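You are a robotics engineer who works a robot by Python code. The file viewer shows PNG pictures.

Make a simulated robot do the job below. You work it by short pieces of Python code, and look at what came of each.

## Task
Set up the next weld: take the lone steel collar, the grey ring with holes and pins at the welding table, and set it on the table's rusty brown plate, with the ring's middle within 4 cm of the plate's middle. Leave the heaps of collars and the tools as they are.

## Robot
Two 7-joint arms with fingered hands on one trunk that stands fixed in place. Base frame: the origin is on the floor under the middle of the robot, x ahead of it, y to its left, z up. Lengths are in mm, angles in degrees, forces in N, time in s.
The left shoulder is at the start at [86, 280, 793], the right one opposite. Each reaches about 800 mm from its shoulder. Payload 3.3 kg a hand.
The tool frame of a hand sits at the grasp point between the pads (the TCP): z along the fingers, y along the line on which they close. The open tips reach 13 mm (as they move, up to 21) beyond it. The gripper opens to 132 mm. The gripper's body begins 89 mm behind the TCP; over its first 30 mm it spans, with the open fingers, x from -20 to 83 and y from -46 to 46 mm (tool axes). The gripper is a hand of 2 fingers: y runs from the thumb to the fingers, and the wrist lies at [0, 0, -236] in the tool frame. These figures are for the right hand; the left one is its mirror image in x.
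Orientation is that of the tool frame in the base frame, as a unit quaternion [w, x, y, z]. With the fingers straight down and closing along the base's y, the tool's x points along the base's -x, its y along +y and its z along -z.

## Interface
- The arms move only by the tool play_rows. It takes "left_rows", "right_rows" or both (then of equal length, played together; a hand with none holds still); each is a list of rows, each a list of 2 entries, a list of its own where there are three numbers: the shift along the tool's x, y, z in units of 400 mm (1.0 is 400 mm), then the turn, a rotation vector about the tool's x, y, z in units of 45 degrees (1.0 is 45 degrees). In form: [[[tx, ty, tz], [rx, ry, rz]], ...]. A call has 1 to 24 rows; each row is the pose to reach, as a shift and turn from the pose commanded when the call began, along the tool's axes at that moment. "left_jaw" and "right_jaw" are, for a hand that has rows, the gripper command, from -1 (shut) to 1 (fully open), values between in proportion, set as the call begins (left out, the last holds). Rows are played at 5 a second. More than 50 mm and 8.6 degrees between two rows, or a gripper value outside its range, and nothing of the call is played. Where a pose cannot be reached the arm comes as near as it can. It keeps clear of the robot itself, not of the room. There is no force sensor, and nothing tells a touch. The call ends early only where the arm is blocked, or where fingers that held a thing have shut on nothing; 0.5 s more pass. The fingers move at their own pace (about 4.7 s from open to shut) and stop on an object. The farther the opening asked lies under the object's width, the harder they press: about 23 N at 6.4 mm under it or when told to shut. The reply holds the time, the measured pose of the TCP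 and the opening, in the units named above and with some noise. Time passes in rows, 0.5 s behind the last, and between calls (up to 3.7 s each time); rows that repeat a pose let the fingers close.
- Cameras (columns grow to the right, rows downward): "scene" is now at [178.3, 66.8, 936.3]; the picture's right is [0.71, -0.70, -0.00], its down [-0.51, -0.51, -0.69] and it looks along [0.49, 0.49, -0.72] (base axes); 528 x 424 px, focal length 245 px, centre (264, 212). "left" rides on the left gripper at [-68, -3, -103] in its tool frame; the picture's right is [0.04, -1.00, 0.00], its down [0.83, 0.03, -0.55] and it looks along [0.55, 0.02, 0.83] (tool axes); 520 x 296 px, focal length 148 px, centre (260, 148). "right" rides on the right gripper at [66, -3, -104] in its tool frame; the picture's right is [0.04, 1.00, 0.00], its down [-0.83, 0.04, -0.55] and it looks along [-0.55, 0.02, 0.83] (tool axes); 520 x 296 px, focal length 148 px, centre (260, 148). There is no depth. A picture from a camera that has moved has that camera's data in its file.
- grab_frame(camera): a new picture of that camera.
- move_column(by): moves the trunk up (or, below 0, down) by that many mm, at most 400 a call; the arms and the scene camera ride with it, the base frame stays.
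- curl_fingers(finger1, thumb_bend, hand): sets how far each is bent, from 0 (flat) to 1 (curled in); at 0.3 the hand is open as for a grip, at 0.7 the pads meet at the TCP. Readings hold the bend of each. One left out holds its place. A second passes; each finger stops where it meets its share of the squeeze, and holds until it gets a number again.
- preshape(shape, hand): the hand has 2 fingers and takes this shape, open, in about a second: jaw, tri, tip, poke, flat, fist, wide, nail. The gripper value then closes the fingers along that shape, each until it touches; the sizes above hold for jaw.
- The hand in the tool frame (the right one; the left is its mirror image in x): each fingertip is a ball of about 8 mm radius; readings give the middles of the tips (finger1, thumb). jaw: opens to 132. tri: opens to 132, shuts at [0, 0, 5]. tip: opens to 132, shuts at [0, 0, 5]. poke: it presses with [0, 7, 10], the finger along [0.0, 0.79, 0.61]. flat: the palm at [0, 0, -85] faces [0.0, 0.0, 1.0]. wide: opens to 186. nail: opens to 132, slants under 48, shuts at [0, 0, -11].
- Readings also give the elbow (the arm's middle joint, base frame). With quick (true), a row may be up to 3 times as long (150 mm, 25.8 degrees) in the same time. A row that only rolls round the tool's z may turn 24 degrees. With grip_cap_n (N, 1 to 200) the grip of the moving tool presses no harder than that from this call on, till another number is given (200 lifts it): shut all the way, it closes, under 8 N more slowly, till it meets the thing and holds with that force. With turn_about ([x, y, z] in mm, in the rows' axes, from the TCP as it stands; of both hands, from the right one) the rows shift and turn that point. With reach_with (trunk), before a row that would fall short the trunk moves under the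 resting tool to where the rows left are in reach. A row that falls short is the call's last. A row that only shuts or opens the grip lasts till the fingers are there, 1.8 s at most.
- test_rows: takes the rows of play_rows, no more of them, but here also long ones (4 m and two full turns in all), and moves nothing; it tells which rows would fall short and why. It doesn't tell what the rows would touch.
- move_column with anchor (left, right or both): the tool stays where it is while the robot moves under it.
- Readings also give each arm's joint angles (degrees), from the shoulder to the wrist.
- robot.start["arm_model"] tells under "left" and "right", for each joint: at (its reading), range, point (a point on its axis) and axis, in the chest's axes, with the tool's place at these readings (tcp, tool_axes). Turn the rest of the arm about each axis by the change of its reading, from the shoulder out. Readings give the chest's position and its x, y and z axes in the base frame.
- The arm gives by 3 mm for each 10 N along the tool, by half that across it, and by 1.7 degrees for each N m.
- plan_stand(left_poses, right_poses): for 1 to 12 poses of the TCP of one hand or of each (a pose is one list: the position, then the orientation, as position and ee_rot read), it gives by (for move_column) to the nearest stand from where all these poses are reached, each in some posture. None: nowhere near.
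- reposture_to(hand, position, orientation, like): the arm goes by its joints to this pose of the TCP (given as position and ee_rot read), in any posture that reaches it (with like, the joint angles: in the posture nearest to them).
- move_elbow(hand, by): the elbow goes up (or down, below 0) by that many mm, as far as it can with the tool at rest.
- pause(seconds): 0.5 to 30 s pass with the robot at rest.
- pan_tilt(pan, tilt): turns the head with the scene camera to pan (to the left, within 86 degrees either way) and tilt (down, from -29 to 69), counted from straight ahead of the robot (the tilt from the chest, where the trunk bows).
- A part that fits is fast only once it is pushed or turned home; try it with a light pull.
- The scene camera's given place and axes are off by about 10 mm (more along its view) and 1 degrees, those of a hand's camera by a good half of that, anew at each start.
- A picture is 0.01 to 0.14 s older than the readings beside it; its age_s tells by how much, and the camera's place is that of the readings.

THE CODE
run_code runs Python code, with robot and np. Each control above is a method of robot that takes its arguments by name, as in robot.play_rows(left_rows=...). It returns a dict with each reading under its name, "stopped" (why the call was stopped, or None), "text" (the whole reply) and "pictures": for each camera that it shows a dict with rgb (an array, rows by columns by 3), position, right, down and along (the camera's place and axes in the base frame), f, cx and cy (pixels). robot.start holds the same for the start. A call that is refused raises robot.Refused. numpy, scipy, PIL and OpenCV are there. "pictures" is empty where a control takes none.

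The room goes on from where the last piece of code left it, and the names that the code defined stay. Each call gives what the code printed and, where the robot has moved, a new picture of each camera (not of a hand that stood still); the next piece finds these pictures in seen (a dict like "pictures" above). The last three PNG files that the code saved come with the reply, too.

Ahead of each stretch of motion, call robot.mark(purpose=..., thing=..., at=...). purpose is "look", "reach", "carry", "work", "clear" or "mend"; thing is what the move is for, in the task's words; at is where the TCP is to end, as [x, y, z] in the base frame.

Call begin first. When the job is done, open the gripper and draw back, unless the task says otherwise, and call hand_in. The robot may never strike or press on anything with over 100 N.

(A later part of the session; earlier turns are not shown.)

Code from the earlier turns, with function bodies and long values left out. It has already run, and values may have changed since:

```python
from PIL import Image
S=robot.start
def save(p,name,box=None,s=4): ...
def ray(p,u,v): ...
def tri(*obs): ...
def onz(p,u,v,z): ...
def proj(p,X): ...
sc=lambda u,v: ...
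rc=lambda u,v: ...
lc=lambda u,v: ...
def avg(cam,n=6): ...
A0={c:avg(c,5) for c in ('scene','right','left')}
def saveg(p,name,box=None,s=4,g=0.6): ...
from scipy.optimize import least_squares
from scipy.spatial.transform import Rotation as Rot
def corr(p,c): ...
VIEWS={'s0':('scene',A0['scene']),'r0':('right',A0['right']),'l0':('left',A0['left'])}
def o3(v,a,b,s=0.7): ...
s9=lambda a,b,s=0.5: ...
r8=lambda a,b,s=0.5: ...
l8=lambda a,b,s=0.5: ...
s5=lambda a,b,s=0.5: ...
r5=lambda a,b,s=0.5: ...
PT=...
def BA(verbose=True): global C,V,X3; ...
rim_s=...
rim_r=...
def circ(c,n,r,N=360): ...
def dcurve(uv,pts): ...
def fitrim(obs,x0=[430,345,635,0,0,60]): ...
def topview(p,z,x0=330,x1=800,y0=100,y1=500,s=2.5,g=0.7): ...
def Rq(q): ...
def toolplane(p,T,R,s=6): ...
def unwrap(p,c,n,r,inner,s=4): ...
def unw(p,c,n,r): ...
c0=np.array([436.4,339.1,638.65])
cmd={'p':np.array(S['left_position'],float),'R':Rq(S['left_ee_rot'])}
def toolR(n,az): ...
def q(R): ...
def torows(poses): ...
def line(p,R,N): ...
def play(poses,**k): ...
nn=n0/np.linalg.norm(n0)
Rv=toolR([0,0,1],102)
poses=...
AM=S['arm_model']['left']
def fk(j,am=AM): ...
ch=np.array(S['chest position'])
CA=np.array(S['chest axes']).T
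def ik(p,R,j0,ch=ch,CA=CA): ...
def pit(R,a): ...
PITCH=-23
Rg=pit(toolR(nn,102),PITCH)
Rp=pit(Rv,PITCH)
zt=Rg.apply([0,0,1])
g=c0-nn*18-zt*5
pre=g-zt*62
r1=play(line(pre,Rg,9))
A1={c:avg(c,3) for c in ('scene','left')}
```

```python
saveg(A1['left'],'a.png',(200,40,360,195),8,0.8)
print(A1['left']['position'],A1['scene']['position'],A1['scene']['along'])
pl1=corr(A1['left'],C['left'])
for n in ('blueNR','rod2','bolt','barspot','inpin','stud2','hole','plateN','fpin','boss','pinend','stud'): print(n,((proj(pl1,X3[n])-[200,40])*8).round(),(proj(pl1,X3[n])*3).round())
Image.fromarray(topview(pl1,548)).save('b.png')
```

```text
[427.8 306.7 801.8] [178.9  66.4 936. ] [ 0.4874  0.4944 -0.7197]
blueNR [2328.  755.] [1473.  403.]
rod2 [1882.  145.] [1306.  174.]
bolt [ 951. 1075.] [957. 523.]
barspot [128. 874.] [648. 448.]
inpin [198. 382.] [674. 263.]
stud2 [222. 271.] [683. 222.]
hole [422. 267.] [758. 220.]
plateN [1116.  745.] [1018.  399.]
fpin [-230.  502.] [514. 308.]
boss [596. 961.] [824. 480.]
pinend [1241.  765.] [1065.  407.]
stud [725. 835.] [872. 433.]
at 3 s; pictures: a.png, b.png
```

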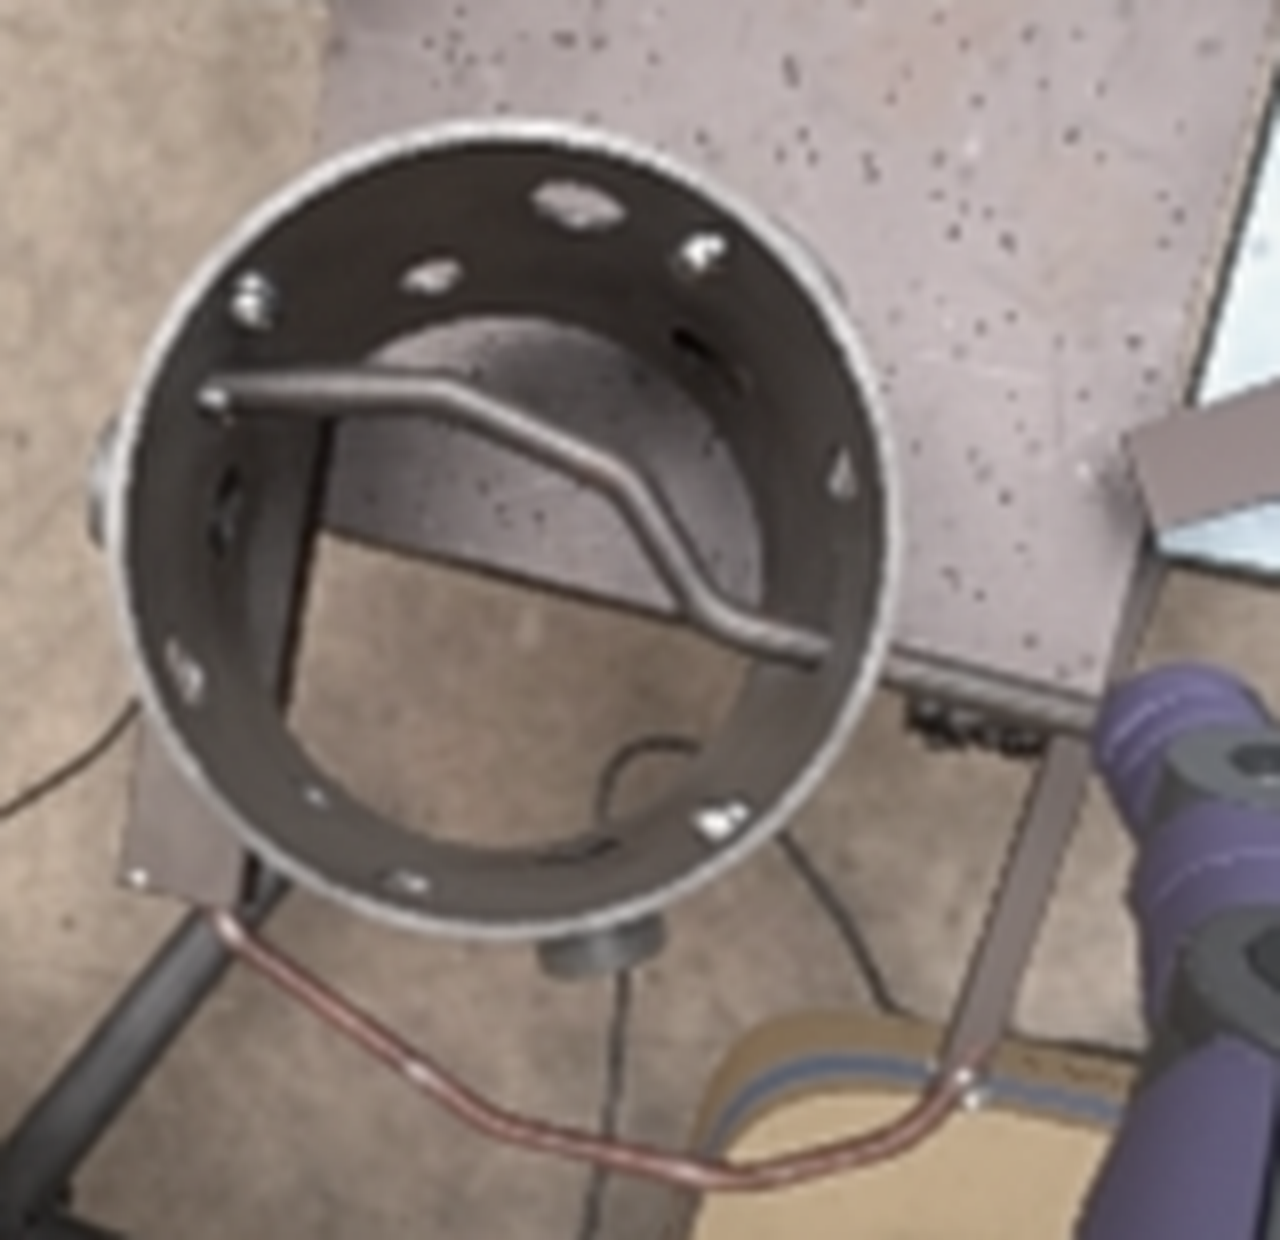

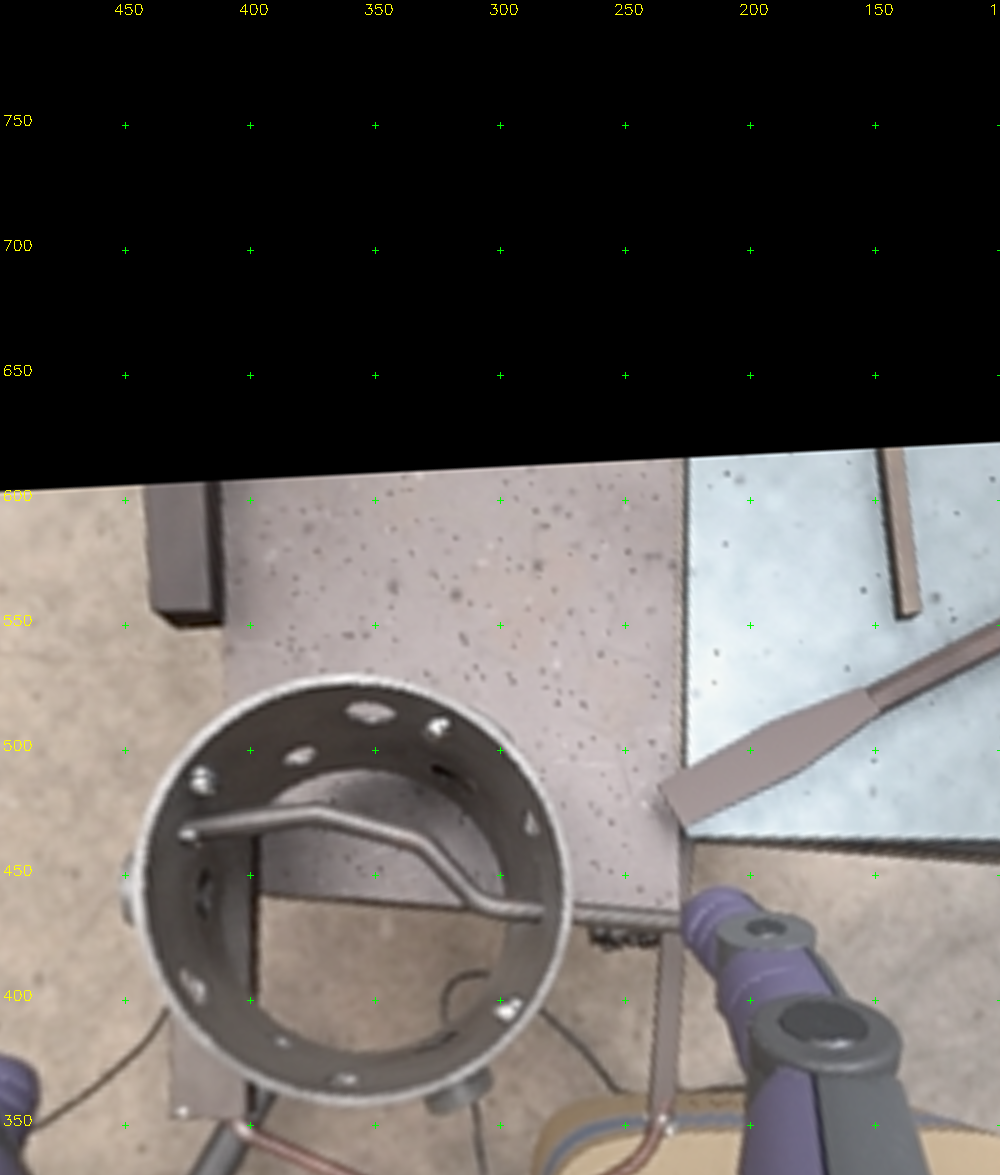

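```python
VIEWS['l1']=('left',A1['left'])
m8=lambda a,b,s=0.5:('l1',200+a/8,40+b/8,s)
def tv(v,p,z,a,b,s=0.5): u=proj(p,[800-b/2.5,500-a/2.5,z]);return (v,u[0],u[1],s)
Vs,Vr=V['s0'],V['r0']
PT['blueNR']['o'].append(o3('l1',1464,398));PT['rod2']['o'].append(o3('l1',1291,164))
PT['bolt']['o'].append(m8(958,1085));PT['barspot']['o'].append(m8(138,877));PT['inpin']['o'].append(m8(213,396,1))
PT['hole']['o'].append(m8(432,275));PT['fpin']['o'].append(o3('l1',514,309));PT['boss']['o'].append(m8(603,960,1.5))
PT['stud2']['o'].append(m8(252,298,1));PT['cast2']['o'].append(o3('l1',498,410,1.5))
PT['hole2']=dict(o=[s9(699,292),m8(577,204)])
PT['stud3']=dict(o=[s9(739,326,1),m8(702,250,1)])
PT['sp1']=dict(o=[tv('s0',Vs,550,462,598),tv('l1',pl1,548,456,595)],pl='plate')
PT['sp2']=dict(o=[tv('s0',Vs,550,519,686),tv('l1',pl1,548,512,679)],pl='plate')
PT['sp3']=dict(o=[tv('s0',Vs,550,550,575),tv('l1',pl1,548,538,566),tv('r0',Vr,550,546,573)],pl='plate')
PT['sp4']=dict(o=[tv('s0',Vs,550,940,601),tv('l1',pl1,548,936,598),tv('r0',Vr,550,938,598)],pl='blue')
PT['sp5']=dict(o=[tv('l1',pl1,548,872,765),tv('r0',Vr,550,872,764)],pl='blue')
PT['chis_a']=dict(o=[tv('s0',Vs,550,652,777),m8(1125,436),tv('r0',Vr,550,647,783)])
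PT['lth1']=dict(o=[('s0',180+622/6,90+668/6,2)],X=(list(np.array(r1['left_position'])+Rq(r1['left_ee_rot']).apply(r1['left_fingertips'][1])),1))
del PT['cable']
BA()
rim_l=[m8(*a)[1:3] for a in [(520,127),(620,143),(720,188),(800,262),(860,360),(890,470),(893,570),(873,680),(820,780),(740,860),(640,913),(520,933),(400,922),(290,875),(200,795),(140,690),(117,570),(122,460),(160,355),(230,260),(320,183),(420,140)]]
fr,e=fitrim([(V['s0'],rim_s),(V['r0'],rim_r),(V['l1'],rim_l)]);print(fr,e)
```

```text
cost 31.675210378707924
scene [  6.91  -9.01 -17.77   0.2    0.55   0.03]
right [ 3.07  1.69  5.63  0.05 -0.36  0.39]
left [-2.94  7.84 -5.49 -0.18 -0.36  0.12]
corner [2091.9 2553.9    0.1] [31.4 40.3  3. ] [1.2, 0.8]
fpin [440.6 961.4  54. ] [ 4.3 14.4 16.7] [0.4, 0.2, 0.2, 0.2]
cast1 [287.8 530.1  25.3] [4.6 6.4 7.9] [0.2, 0.3]
cast2 [249.7 935.2  25.4] [4.4 8.4 7.5] [0.7, 0.7, 0.8, 10.4]
foot1 [578.4  52.    3. ] [5.  3.7 3. ] [0.0, 0.1]
foot2 [578.1   0.3   3. ] [5.  3.8 3. ] [0.2, 0.4]
lth [274.3 338.7 724.9] [1.  1.  1.2] [2.8, 0.6, 4.6]
lf [274.8 487.7 725.7] [0.9 0.9 0.9] [0.1, 0.2]
rf [343.1 125.8 812.6] [0.9 0.9 0.9] [0.4, 0.9]
rth [343. -23. 812.] [1. 1. 1.] [1.1]
blueNR [463.   35.3 549.4] [2.  1.6 3. ] [0.2, 0.2, 0.1]
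blueFR [734.   30.1 549.1] [4.4 2.1 3.1] [0.2, 0.4]
blueFL [739.5 218.4 549.1] [4.3 2.3 3.1] [0.1, 0.1]
chisel [552.9  51.3 575.8] [12.   1.6 13.1] [0.2, 0.3]
rod1 [633.3 146.3 554.2] [3.6 1.8 3.4] [0.2, 0.2]
rod2 [551.  137.8 554.1] [2.3 1.5 3.1] [0.3, 0.5, 0.4]
bolt [349.  233.4 538.5] [1.6 1.3 2.5] [0.4, 0.2, 0.4, 0.6]
barspot [359.9 422.3 561.4] [1.4 1.5 2.3] [0.5, 0.3, 0.0, 0.5]
barc [356.9 399.  560.3] [1.4 1.5 2.3] [0.3, 0.5, 0.3]
pinend [426.8 217.7 592.3] [4.2 3.4 7. ] [0.0, 0.0]
pinroot [430.4 285.5 605.5] [6.7 6.7 9.9] [0.1, 0.5]
inpin [454.2 390.9 623.5] [1.7 2.4 3. ] [0.2, 0.2, 0.2]
boss [367.  314.8 576.5] [1.5 1.8 2.8] [0.1, 0.1, 0.3, 0.3]
plateN [431.1 227.2 545.3] [1.9 1.8 3.4] [0.4, 0.5]
stud [401.3 297.8 620.1] [3.1 4.3 5.6] [0.2, 0.2]
stud2 [466.6 382.4 634.1] [1.8 2.4 3. ] [0.5, 0.2, 0.4]
hole [486.8 368.4 588.3] [1.7 1.9 3.1] [0.2, 0.2, 0.1]
sblue1 [878.5 157.2 557.3] [79.  12.3 45.8] [0.1, 0.1]
sblue2 [1106.9   74.1  557.3] [106.1   4.1  45.8] [0.4, 0.6]
hole2 [491.6 339.9 615.6] [1.7 1.6 3.1] [0.1, 0.1]
stud3 [485.2 319.6 620.9] [2.3 1.8 4.4] [0.4, 0.2]
sp1 [564.4 316.6 545.3] [2.2 1.7 3.3] [0.3, 0.1]
sp2 [530.2 294.1 545.2] [2.  1.6 3.3] [0.1, 0.1]
sp3 [575.9 283.1 544.9] [2.3 1.6 3.3] [0.5, 0.2, 0.3]
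sp4 [560.5 124.1 548.7] [2.2 1.4 3. ] [0.2, 0.2, 0.3]
sp5 [493.7 150.6 549.2] [1.9 1.4 3. ] [0.1, 0.4]
chis_a [484.7 237.3 554.7] [1.7 1.4 2.9] [0.6, 0.2, 0.3]
lth1 [427.5 252.9 664.8] [1. 1. 1.] [2.3]
[435.445 336.939 640.064  -0.026  -0.171  54.909] 0.42324110611828825
at 3 s; pictures: none, as the robot has not moved
```

```python
PT['cast2']['o'].pop();BA(False)
fr,e=fitrim([(V['s0'],rim_s),(V['r0'],rim_r),(V['l1'],rim_l)]);print(fr,e)
def meas(n=4):
    rs=[robot.grab_frame(camera='left') for _ in range(n)]
    print([r.get('left_position') for r in rs])
    return np.mean([r['left_position'] for r in rs],0),Rq(np.mean([r['left_ee_rot'] for r in rs],0))
try:
    mp,mR=meas()
except Exception as ex:
    print(ex);mp,mR=np.array(r1['left_position']),Rq(r1['left_ee_rot'])
print(mp-cmd['p'],np.degrees((mR*cmd['R'].inv()).as_rotvec()))
c1=fr[:3];n1=np.array([fr[3],fr[4],1]);n1/=np.linalg.norm(n1)
g=c1-n1*18-zt*5+Rg.apply([0,0.45,0]);print(g, mR.inv().apply(g-mp))
print(robot.test_rows(left_rows=torows(line(g-(mp-cmd['p']),Rg,7)))['text'])
```

```text
[435.585 336.963 639.845  -0.025  -0.169  54.977] 0.4229090254252199
[None, None, None, None]
'left_position'
[ 0.29722301 -2.37438823  0.50575914] [-0.15938472 -0.03565611 -0.05993845]
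[433.9155107  339.23206272 626.59709161] [ 0.64402481  1.23904456 61.00272592]
every row is in reach
left fingertips at the last pose, as now bent (base frame): [[419.0, 413.0, 635.0], [451.0, 269.0, 611.0]]
at 3 s; pictures: scene
```

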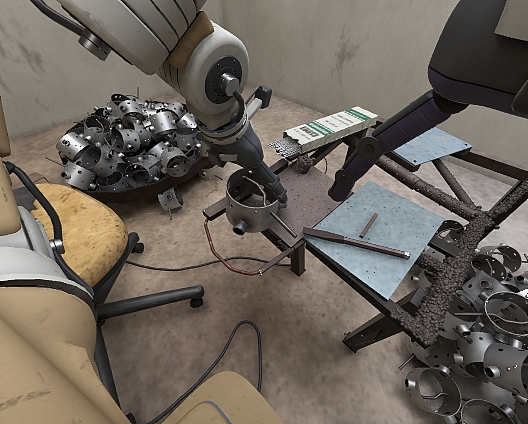

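```python
off=np.array([-0.3,-1.7,1.0])
robot.mark(purpose="reach",thing="lone steel collar",at=g.round().tolist())
r2=play(line(g-off,Rg,7))
A2={c:avg(c,3) for c in ('scene','left','right')}
def overlay(p,name,curves,box=None,s=3,g=0.7):
    from PIL import ImageDraw
    im=saveg(p,name,box,s,g);d=ImageDraw.Draw(im);o=np.array(box[:2]) if box else 0
    for cc in curves:
        for u in (proj(p,cc)-o)*s: d.ellipse([u[0]-1,u[1]-1,u[0]+1,u[1]+1],fill=(255,0,0))
    im.save(name)
cur=[circ(c1,n1,55,48)]
overlay(corr(A2['left'],C['left']),'a.png',cur)
overlay(corr(A2['scene'],C['scene']),'b.png',cur,(190,120,340,260),7)
overlay(corr(A2['right'],C['right']),'c.png',cur,(310,60,460,200),7)
```

```text
stopped None
time 4.8
left_position [433.9, 339.8, 626.5]
left_ee_rot [0.218, -0.088, 0.967, 0.099]
left_finger_gap 131.9
left_fingertips [[-0.8, 73.9, 4.9], [0.3, -74.8, 4.7]]
left_joint angles [-14.4, 144.0, 47.2, 138.5, -69.9, 2.2, -79.8]
left_elbow [237.5, 433.7, 990.9]
chest position [71.0, 2.1, 797.5]
at 5 s; pictures: scene, left, a.png, b.png, c.png
```

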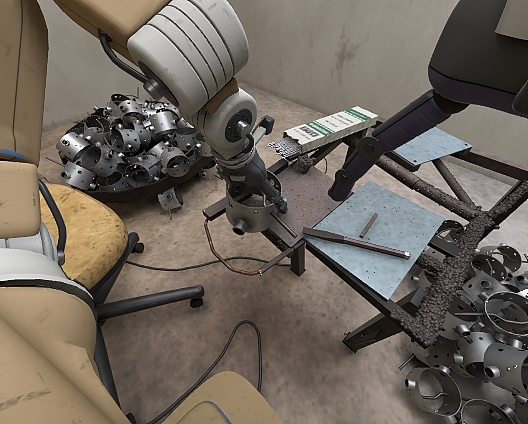

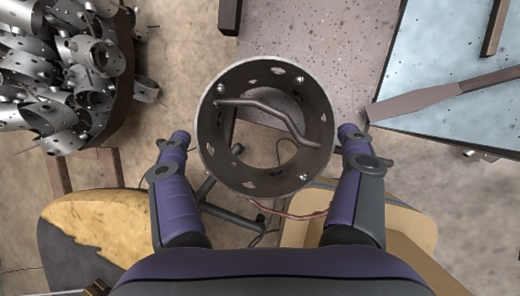

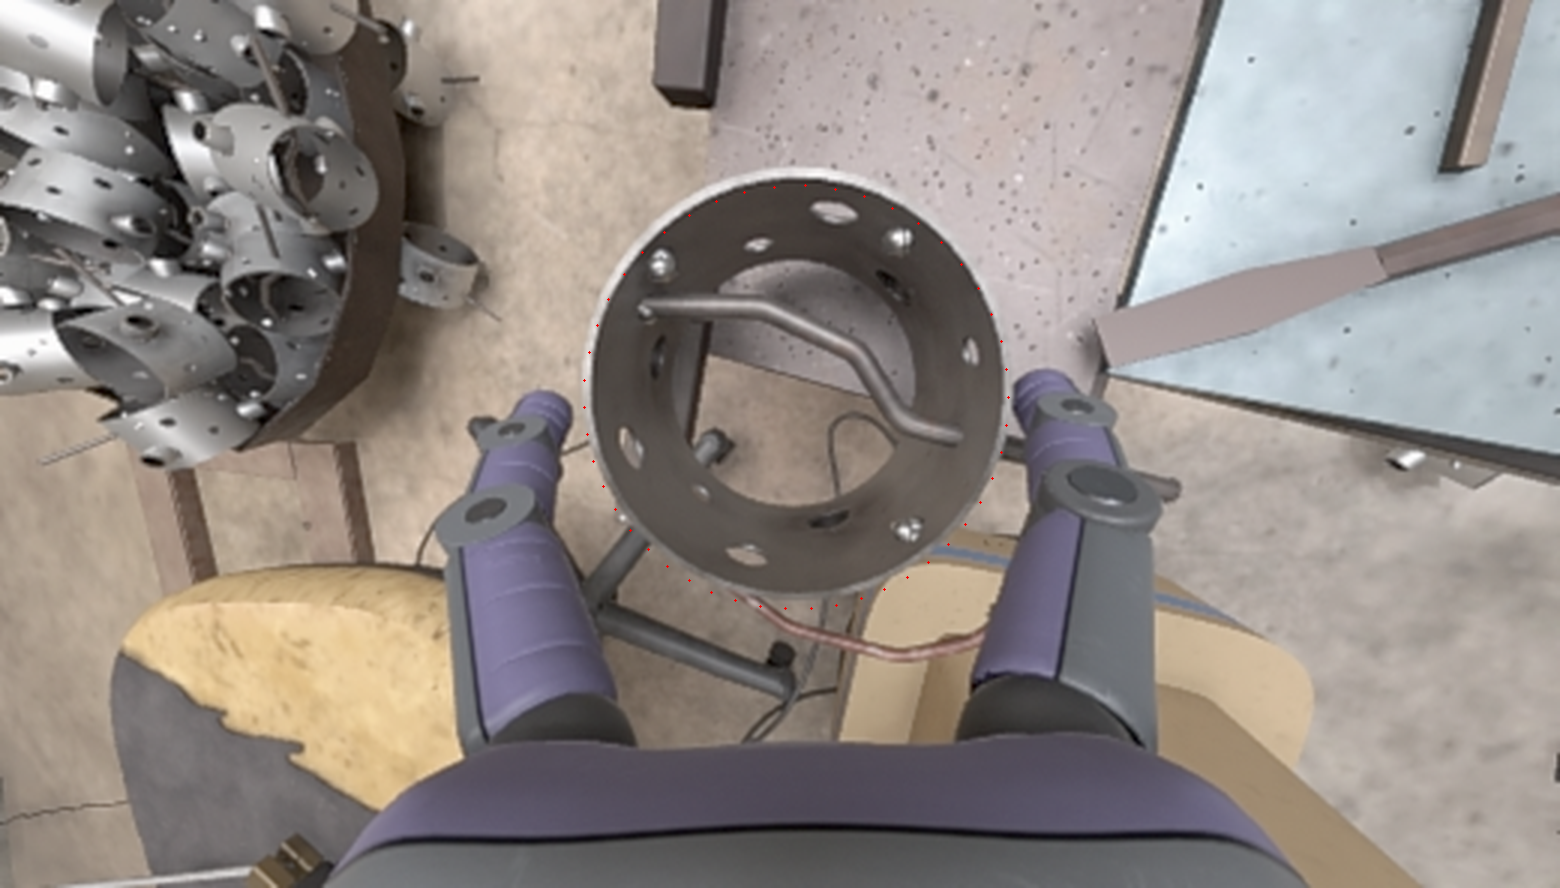

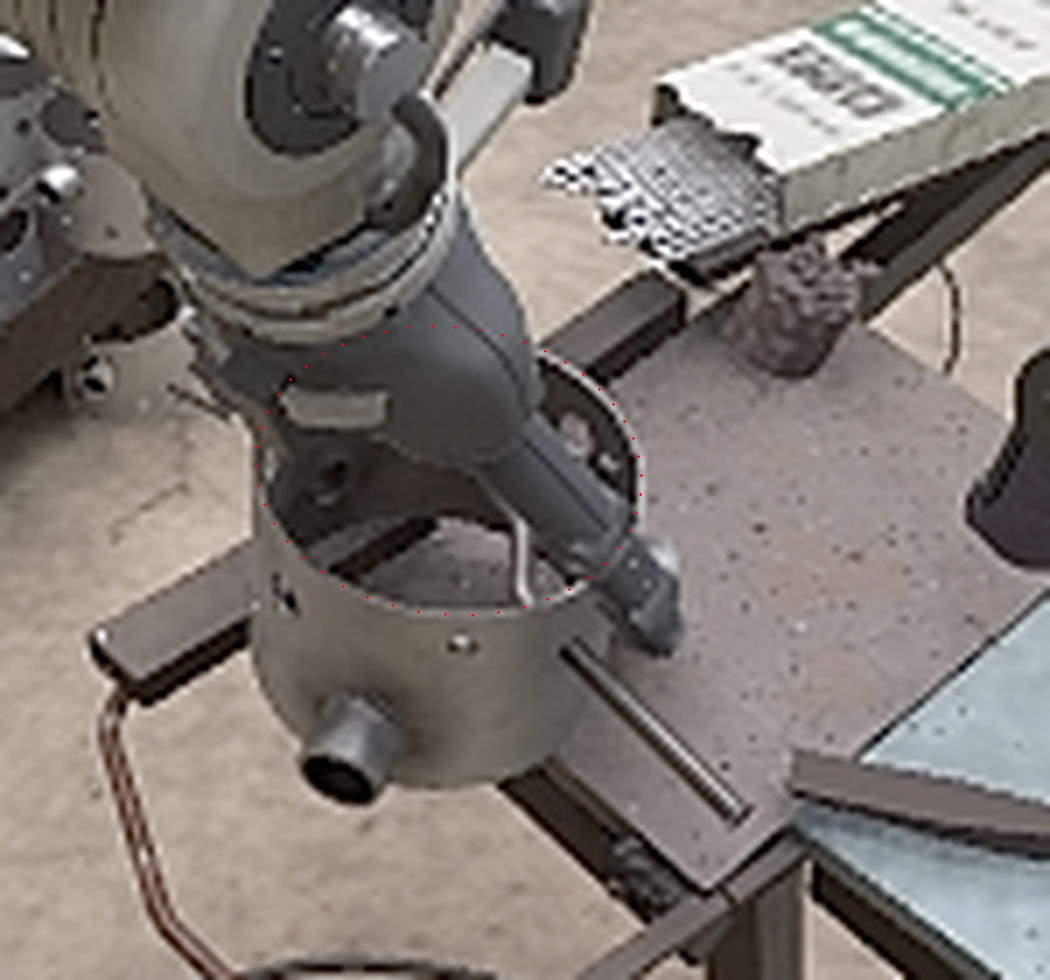

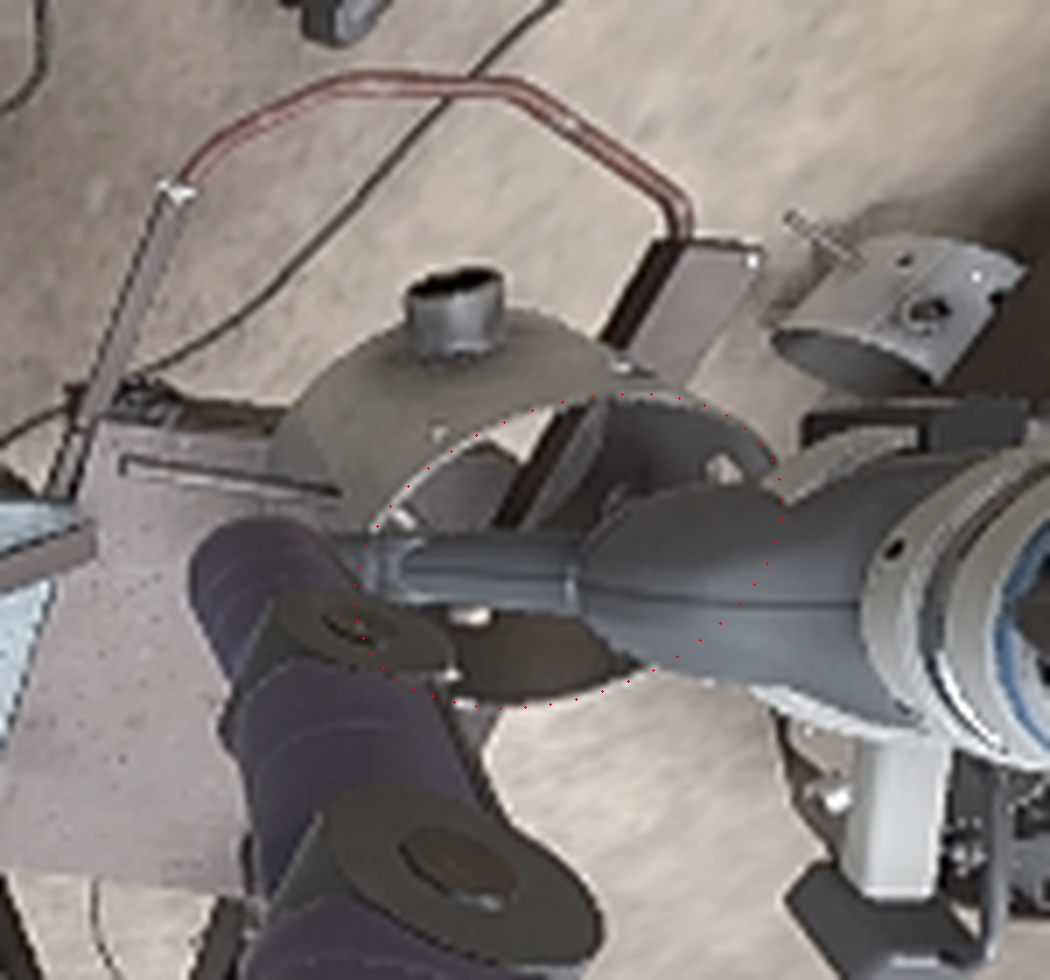

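```python
saveg(A2['left'],'a.png',(160,45,370,210),7,0.8)
p2=corr(A2['left'],C['left']);T2=np.array(r2['left_position']);R2=Rq(r2['left_ee_rot'])
for t in r2['left_fingertips']: print((proj(p2,T2+R2.apply(t))-[160,45])*7)
for Ai,ri in ((A0,S),(A1,r1),(A2,r2)):
    R_=Rq(ri['left_ee_rot']);print(R_.inv().apply(Ai['left']['position']-ri['left_position']).round(1),R_.inv().apply(Ai['left']['along']).round(4), ri['pictures'].get('left',{}).get('position'),Ai['left']['position'])
print(seen['left']['position'])
print(robot.grab_frame(camera='left')['text'])
for n in ('rod2','sp1','sp3','sp4','sp5','chis_a','hole','hole2','fpin'): print(n,(proj(p2,X3[n])*3).round())
```

```text
[157.43365458 654.98837125]
[1314.83501155  618.94859981]
[ -68.6   -4.3 -102.7] [0.5539 0.0225 0.8322] [342.6 409.6 833.4] [342.6 409.6 833.4]
[ -66.7   -2.  -104.1] [0.5531 0.0224 0.8328] None [427.8 306.7 801.8]
[ -68.8   -3.3 -102.9] [0.5537 0.0221 0.8325] None [454.2 321.7 747.3]
[454.2 321.7 747.3]
taken
rod2 [1464.  175.]
sp1 [932. 103.]
sp3 [1024.   79.]
sp4 [1502.  157.]
sp5 [1340.  341.]
chis_a [1093.  326.]
hole [756. 252.]
hole2 [831. 221.]
fpin [497. 321.]
at 5 s; pictures: a.png
```

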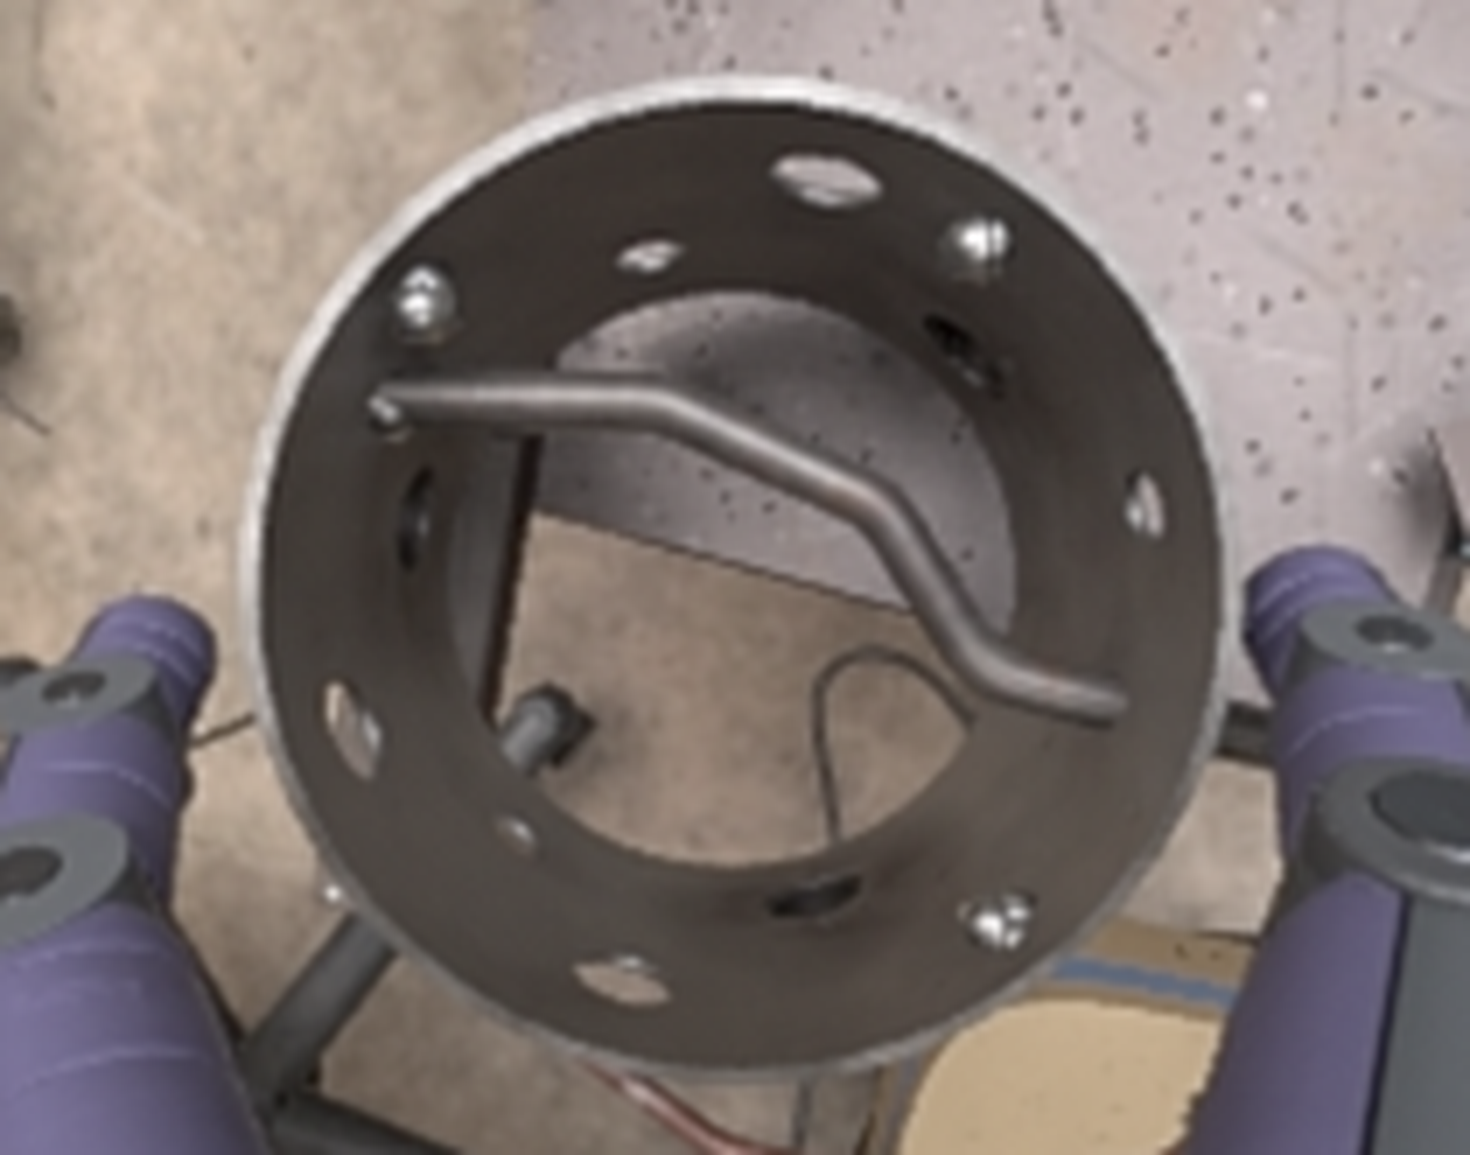

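```python
k7=lambda L:[(160+a/7,45+b/7) for a,b in L]
top2=k7([(740,88),(860,101),(980,152),(1090,240),(1170,350),(1218,470),(1230,590),(1210,725),(1150,855),(1060,960),(940,1038),(800,1074),(660,1073),(520,1028),(400,945),(310,835),(262,710),(250,580),(268,450),(325,320),(420,205),(540,128),(640,96)])
bot2=k7([(740,291),(830,306),(910,352),(975,425),(1010,510),(1017,600),(965,735),(890,818),(800,858),(700,864),(610,836),(540,785),(570,348),(650,304)])
def fitcyl(p,top,bot,x0,rt=55,rb=53.7,H=85):
    def r(x):
        n=np.array([x[3],x[4],1]);n/=np.linalg.norm(n)
        return np.concatenate([dcurve(proj(p,circ(x[:3],n,rt)),top),dcurve(proj(p,circ(x[:3]-n*x[5],n,rb)),bot),[(x[5]-H)/5]])
    s=least_squares(r,[*x0,H]);n=np.array([s.x[3],s.x[4],1]);print(s.x.round(3),np.std(s.fun));return s.x[:3],n/np.linalg.norm(n)
c2,n2=fitcyl(p2,top2,bot2,fr[:5])
tips=[]
for (a,b),t in zip(k7([(149,662),(1312,614)]),r2['left_fingertips']):
    o,d=ray(p2,a,b);X=T2+R2.apply(t);tips.append(o+d*((X-o)@d))
mid=np.mean(tips,0);d=c2-mid;print('depth',d@n2,'lateral',d-n2*(d@n2),mid)
```

```text
[439.157 338.1   638.925  -0.006  -0.15   81.612] 0.30975677772191895
depth 16.593261214261712 lateral [ 3.31787235 -0.44780251 -0.0478263 ] [435.9357374  341.01684277 622.56413349]
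at 5 s; pictures: none, as the robot has not moved
```

```python
pg=cmd['p']+np.array([3.5,0,0])-n2*1.5
robot.mark(purpose="reach",thing="lone steel collar",at=(pg+off).round().tolist())
r3=play([(pg,Rg)]*7,left_jaw=-1)
print(r3['text'])
A3={c:avg(c,2) for c in ('scene','left')}
saveg(A3['left'],'a.png',(160,45,370,210),7,0.8)
overlay(corr(A3['scene'],C['scene']),'b.png',cur,(190,120,340,260),7)
```

```text
stopped None
time 6.4
left_position [437.3, 339.5, 625.4]
left_ee_rot [0.218, -0.089, 0.967, 0.1]
left_finger_gap 110.0
left_fingertips [[-0.1, 61.6, 5.5], [0.1, -62.6, 4.8]]
left_joint angles [-15.0, 144.3, 47.0, 137.6, -69.7, 1.8, -80.2]
left_elbow [242.5, 435.3, 990.6]
chest position [71.1, 2.0, 797.5]
time: 6.4
left_position: [437.3, 339.5, 625.4]
left_ee_rot: [0.218, -0.089, 0.967, 0.1]
left_finger_gap: 110.0
left_shape: jaw
left_bend: [0.37, 0.37]
left_fingertips: [[-0.1, 61.6, 5.5], [0.1, -62.6, 4.8]]
left_joint angles: [-15.0, 144.3, 47.0, 137.6, -69.7, 1.8, -80.2]
left_elbow: [242.5, 435.3, 990.6]
right_position: [343.1, 51.8, 817.1]
right_ee_rot: [-0.003, 0.001, 1.0, -0.001]
right_finger_gap: 132.0
right_shape: jaw
right_bend: [0.3, 0.3]
right_fingertips: [[-0.1, 73.6, 4.8], [-0.3, -74.7, 5.3]]
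right_joint angles: [166.9, -21.6, -133.9, 50.1, 72.5, 99.9, -148.5]
right_elbow: [241.3, -153.4, 1006.2]
left joints allow a turn about the tool's z of: [90.0, -250.0]
trunk travel left (down, up): [-80.0, 680.0]
chest position: [71.1, 2.0, 797.5]
chest axes: [[0.9455, -0.0006, -0.3256], [0.0001, 1.0, -0.0017], [0.3256, 0.0016, 0.9455]]
head pan, tilt: [45.3, 45.8]
at 6 s; pictures: scene, left, a.png, b.png
```

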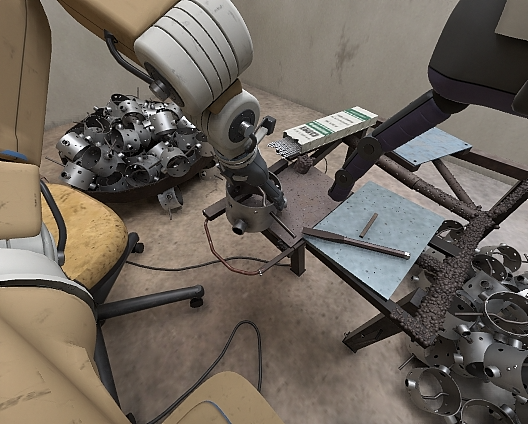

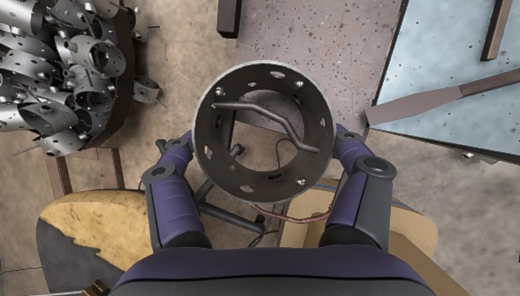

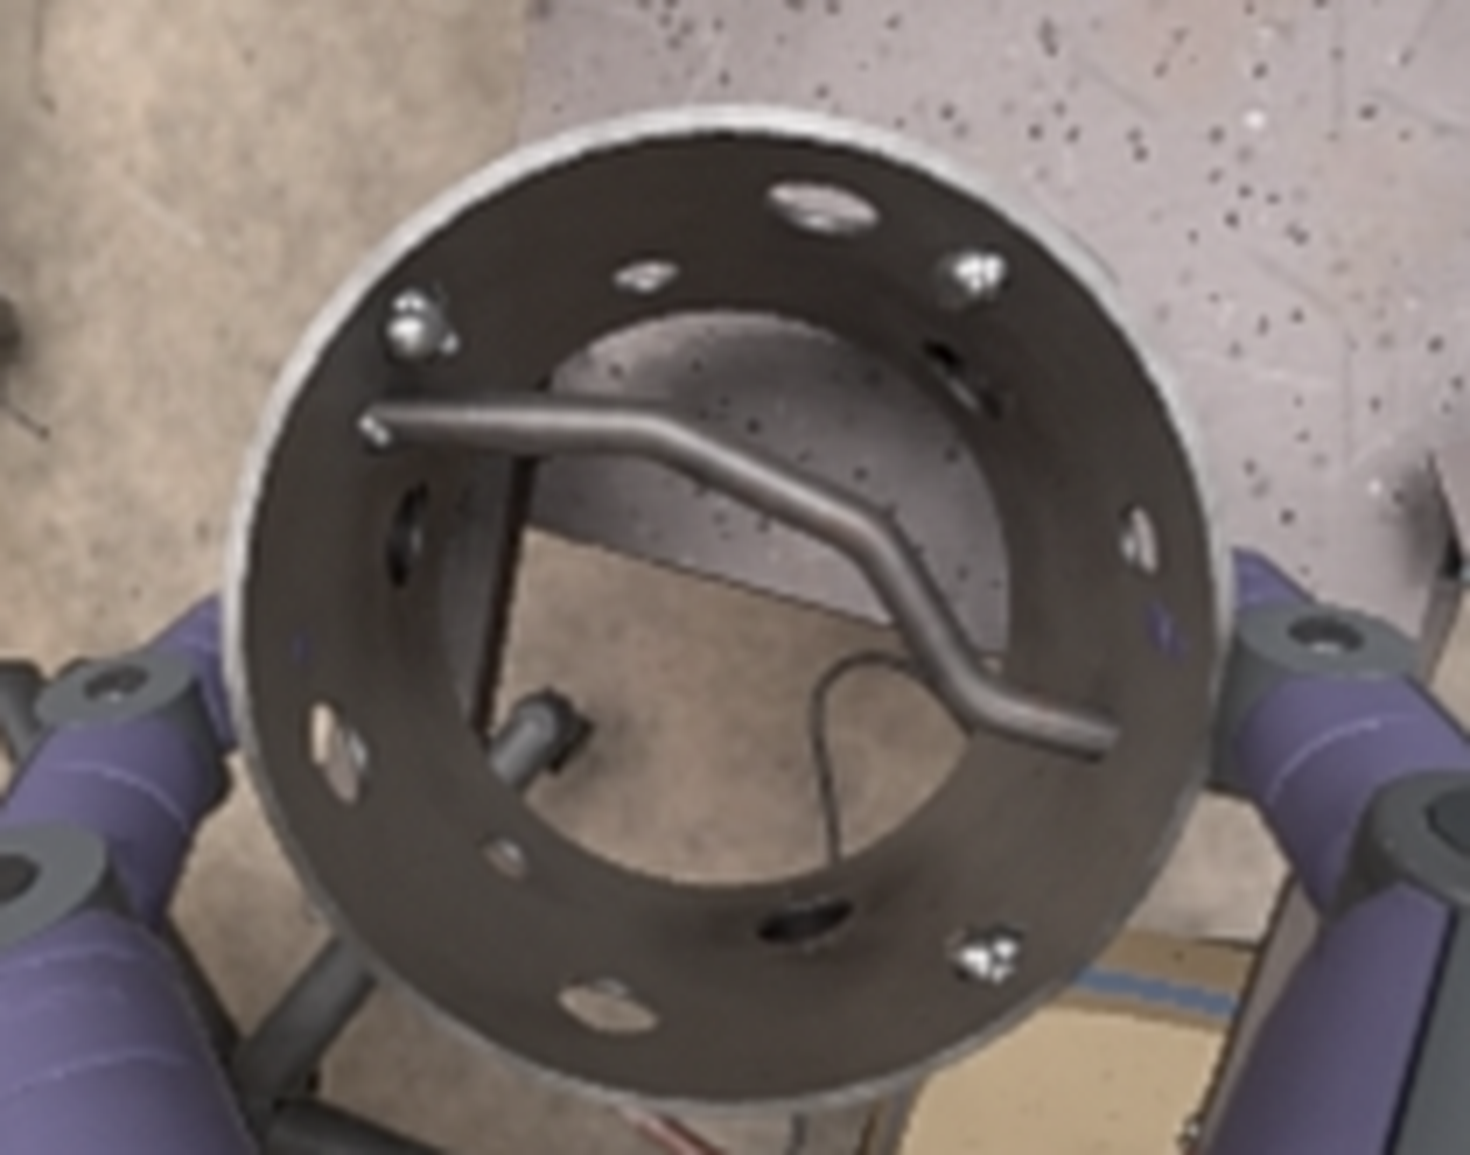

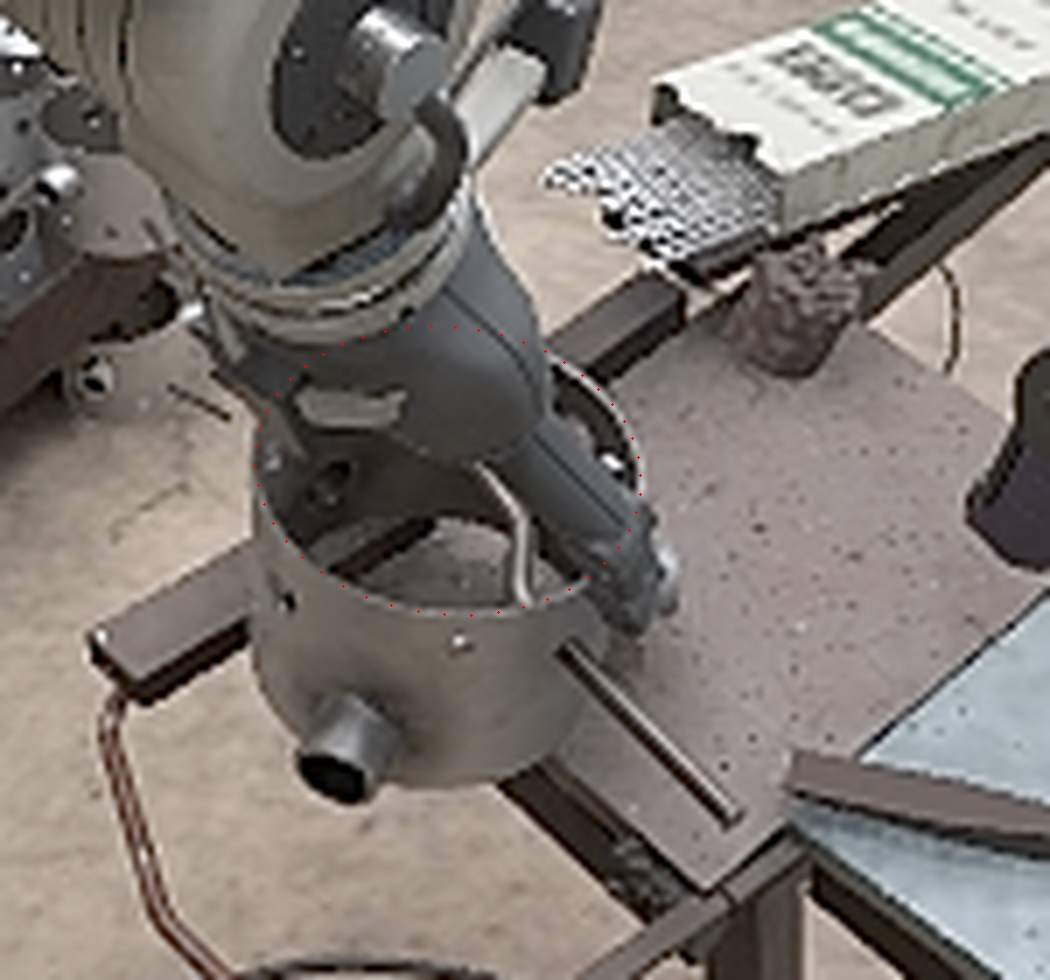

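```python
ZP=float(np.mean([X3[k][2] for k in ('sp1','sp2','sp3','plateN')]));print(ZP)
Image.fromarray(np.hstack([topview(V[k],ZP,400,750,190,460,2) for k in ('s0','r0','l1')])).save('a.png')
```

```text
544.8490507569888
at 6 s; pictures: a.png
```

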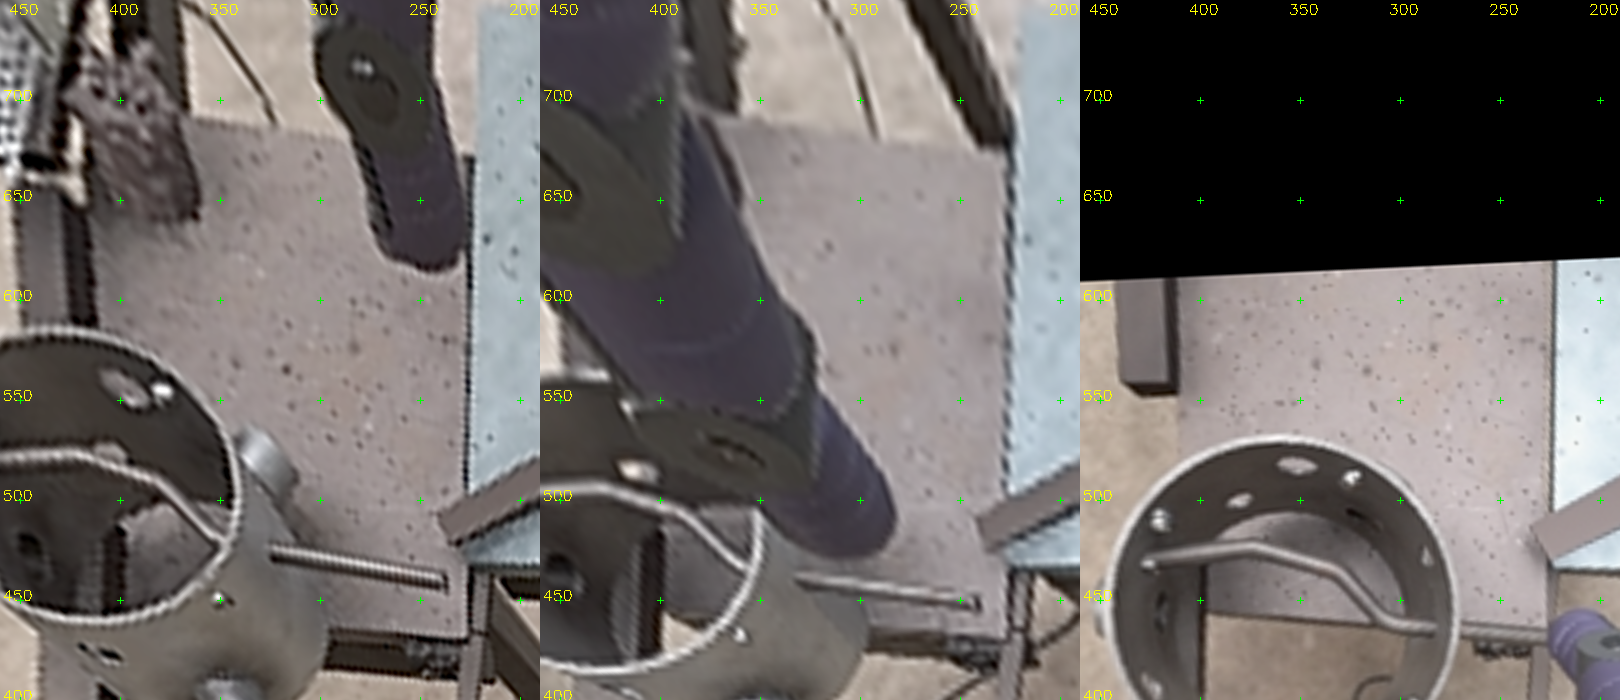

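```python
from scipy.interpolate import PchipInterpolator
ne=np.array([-0.015,-0.158,1]);ne/=np.linalg.norm(ne)
ax=np.cross(ne,[0,0,1]);rvfix=ax/np.linalg.norm(ax)*np.arcsin(np.linalg.norm(ax))
T3=np.array(r3['left_position']);off=T3-cmd['p'];print(off)
ce=np.array([437.5,337.7,639.0])
rel=Rot.from_rotvec(rvfix).apply(ce-T3)
PM=np.array([561,319.]);Tp=np.array([559-rel[0],317-rel[1],617.3]);print(Tp)
N=16;poses=[]
sm=lambda t:(lambda u:u*u*(3-2*u))(np.clip(t,0,1))
zf=PchipInterpolator([0,0.07,0.2,0.4,0.6,0.9,1],[T3[2],T3[2]+3,T3[2]+16,T3[2]+27,T3[2]+24,Tp[2]+19,Tp[2]+18])
for i in range(1,N+1):
    t=i/N;p=T3+(Tp-T3)*sm((t-0.12)/0.88);p[2]=zf(t)
    poses.append((p-off,Rot.from_rotvec(rvfix*sm((t-0.15)/0.65))*Rg))
tt=robot.test_rows(left_rows=torows(poses+[(Tp-off,poses[-1][1])]))['text'];print(tt)
if 'every row is in reach' in tt:
    robot.mark(purpose="carry",thing="lone steel collar to the middle of the rusty brown plate",at=Tp.round().tolist())
    r4=play(poses)
    A4={c:avg(c,3) for c in ('scene','left','right')}
    saveg(A4['left'],'a.png',(160,45,370,210),7,0.8)
    saveg(A4['scene'],'b.png',(230,110,370,250),7,0.7)
    saveg(A4['right'],'c.png',(280,90,420,230),7,0.7)
```

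```text
[-0.42424926 -1.65522637  1.28618909]
[558.59645029 316.65594304 617.3       ]
every row is in reach
left fingertips at the last pose, as now bent (base frame): [[548.0, 378.0, 612.0], [574.0, 256.0, 612.0]]
stopped None
time 10.4
left_position [557.2, 317.6, 635.5]
left_ee_rot [0.2, -0.105, 0.974, 0.024]
left_finger_gap 109.5
left_fingertips [[-0.1, 61.6, 5.5], [0.3, -62.2, 4.9]]
left_joint angles [-29.7, 146.1, 54.2, 101.0, -67.2, 8.0, -104.8]
left_elbow [288.0, 425.3, 947.8]
chest position [72.0, 2.0, 797.7]
at 10 s; pictures: scene, left, a.png, b.png, c.png
```

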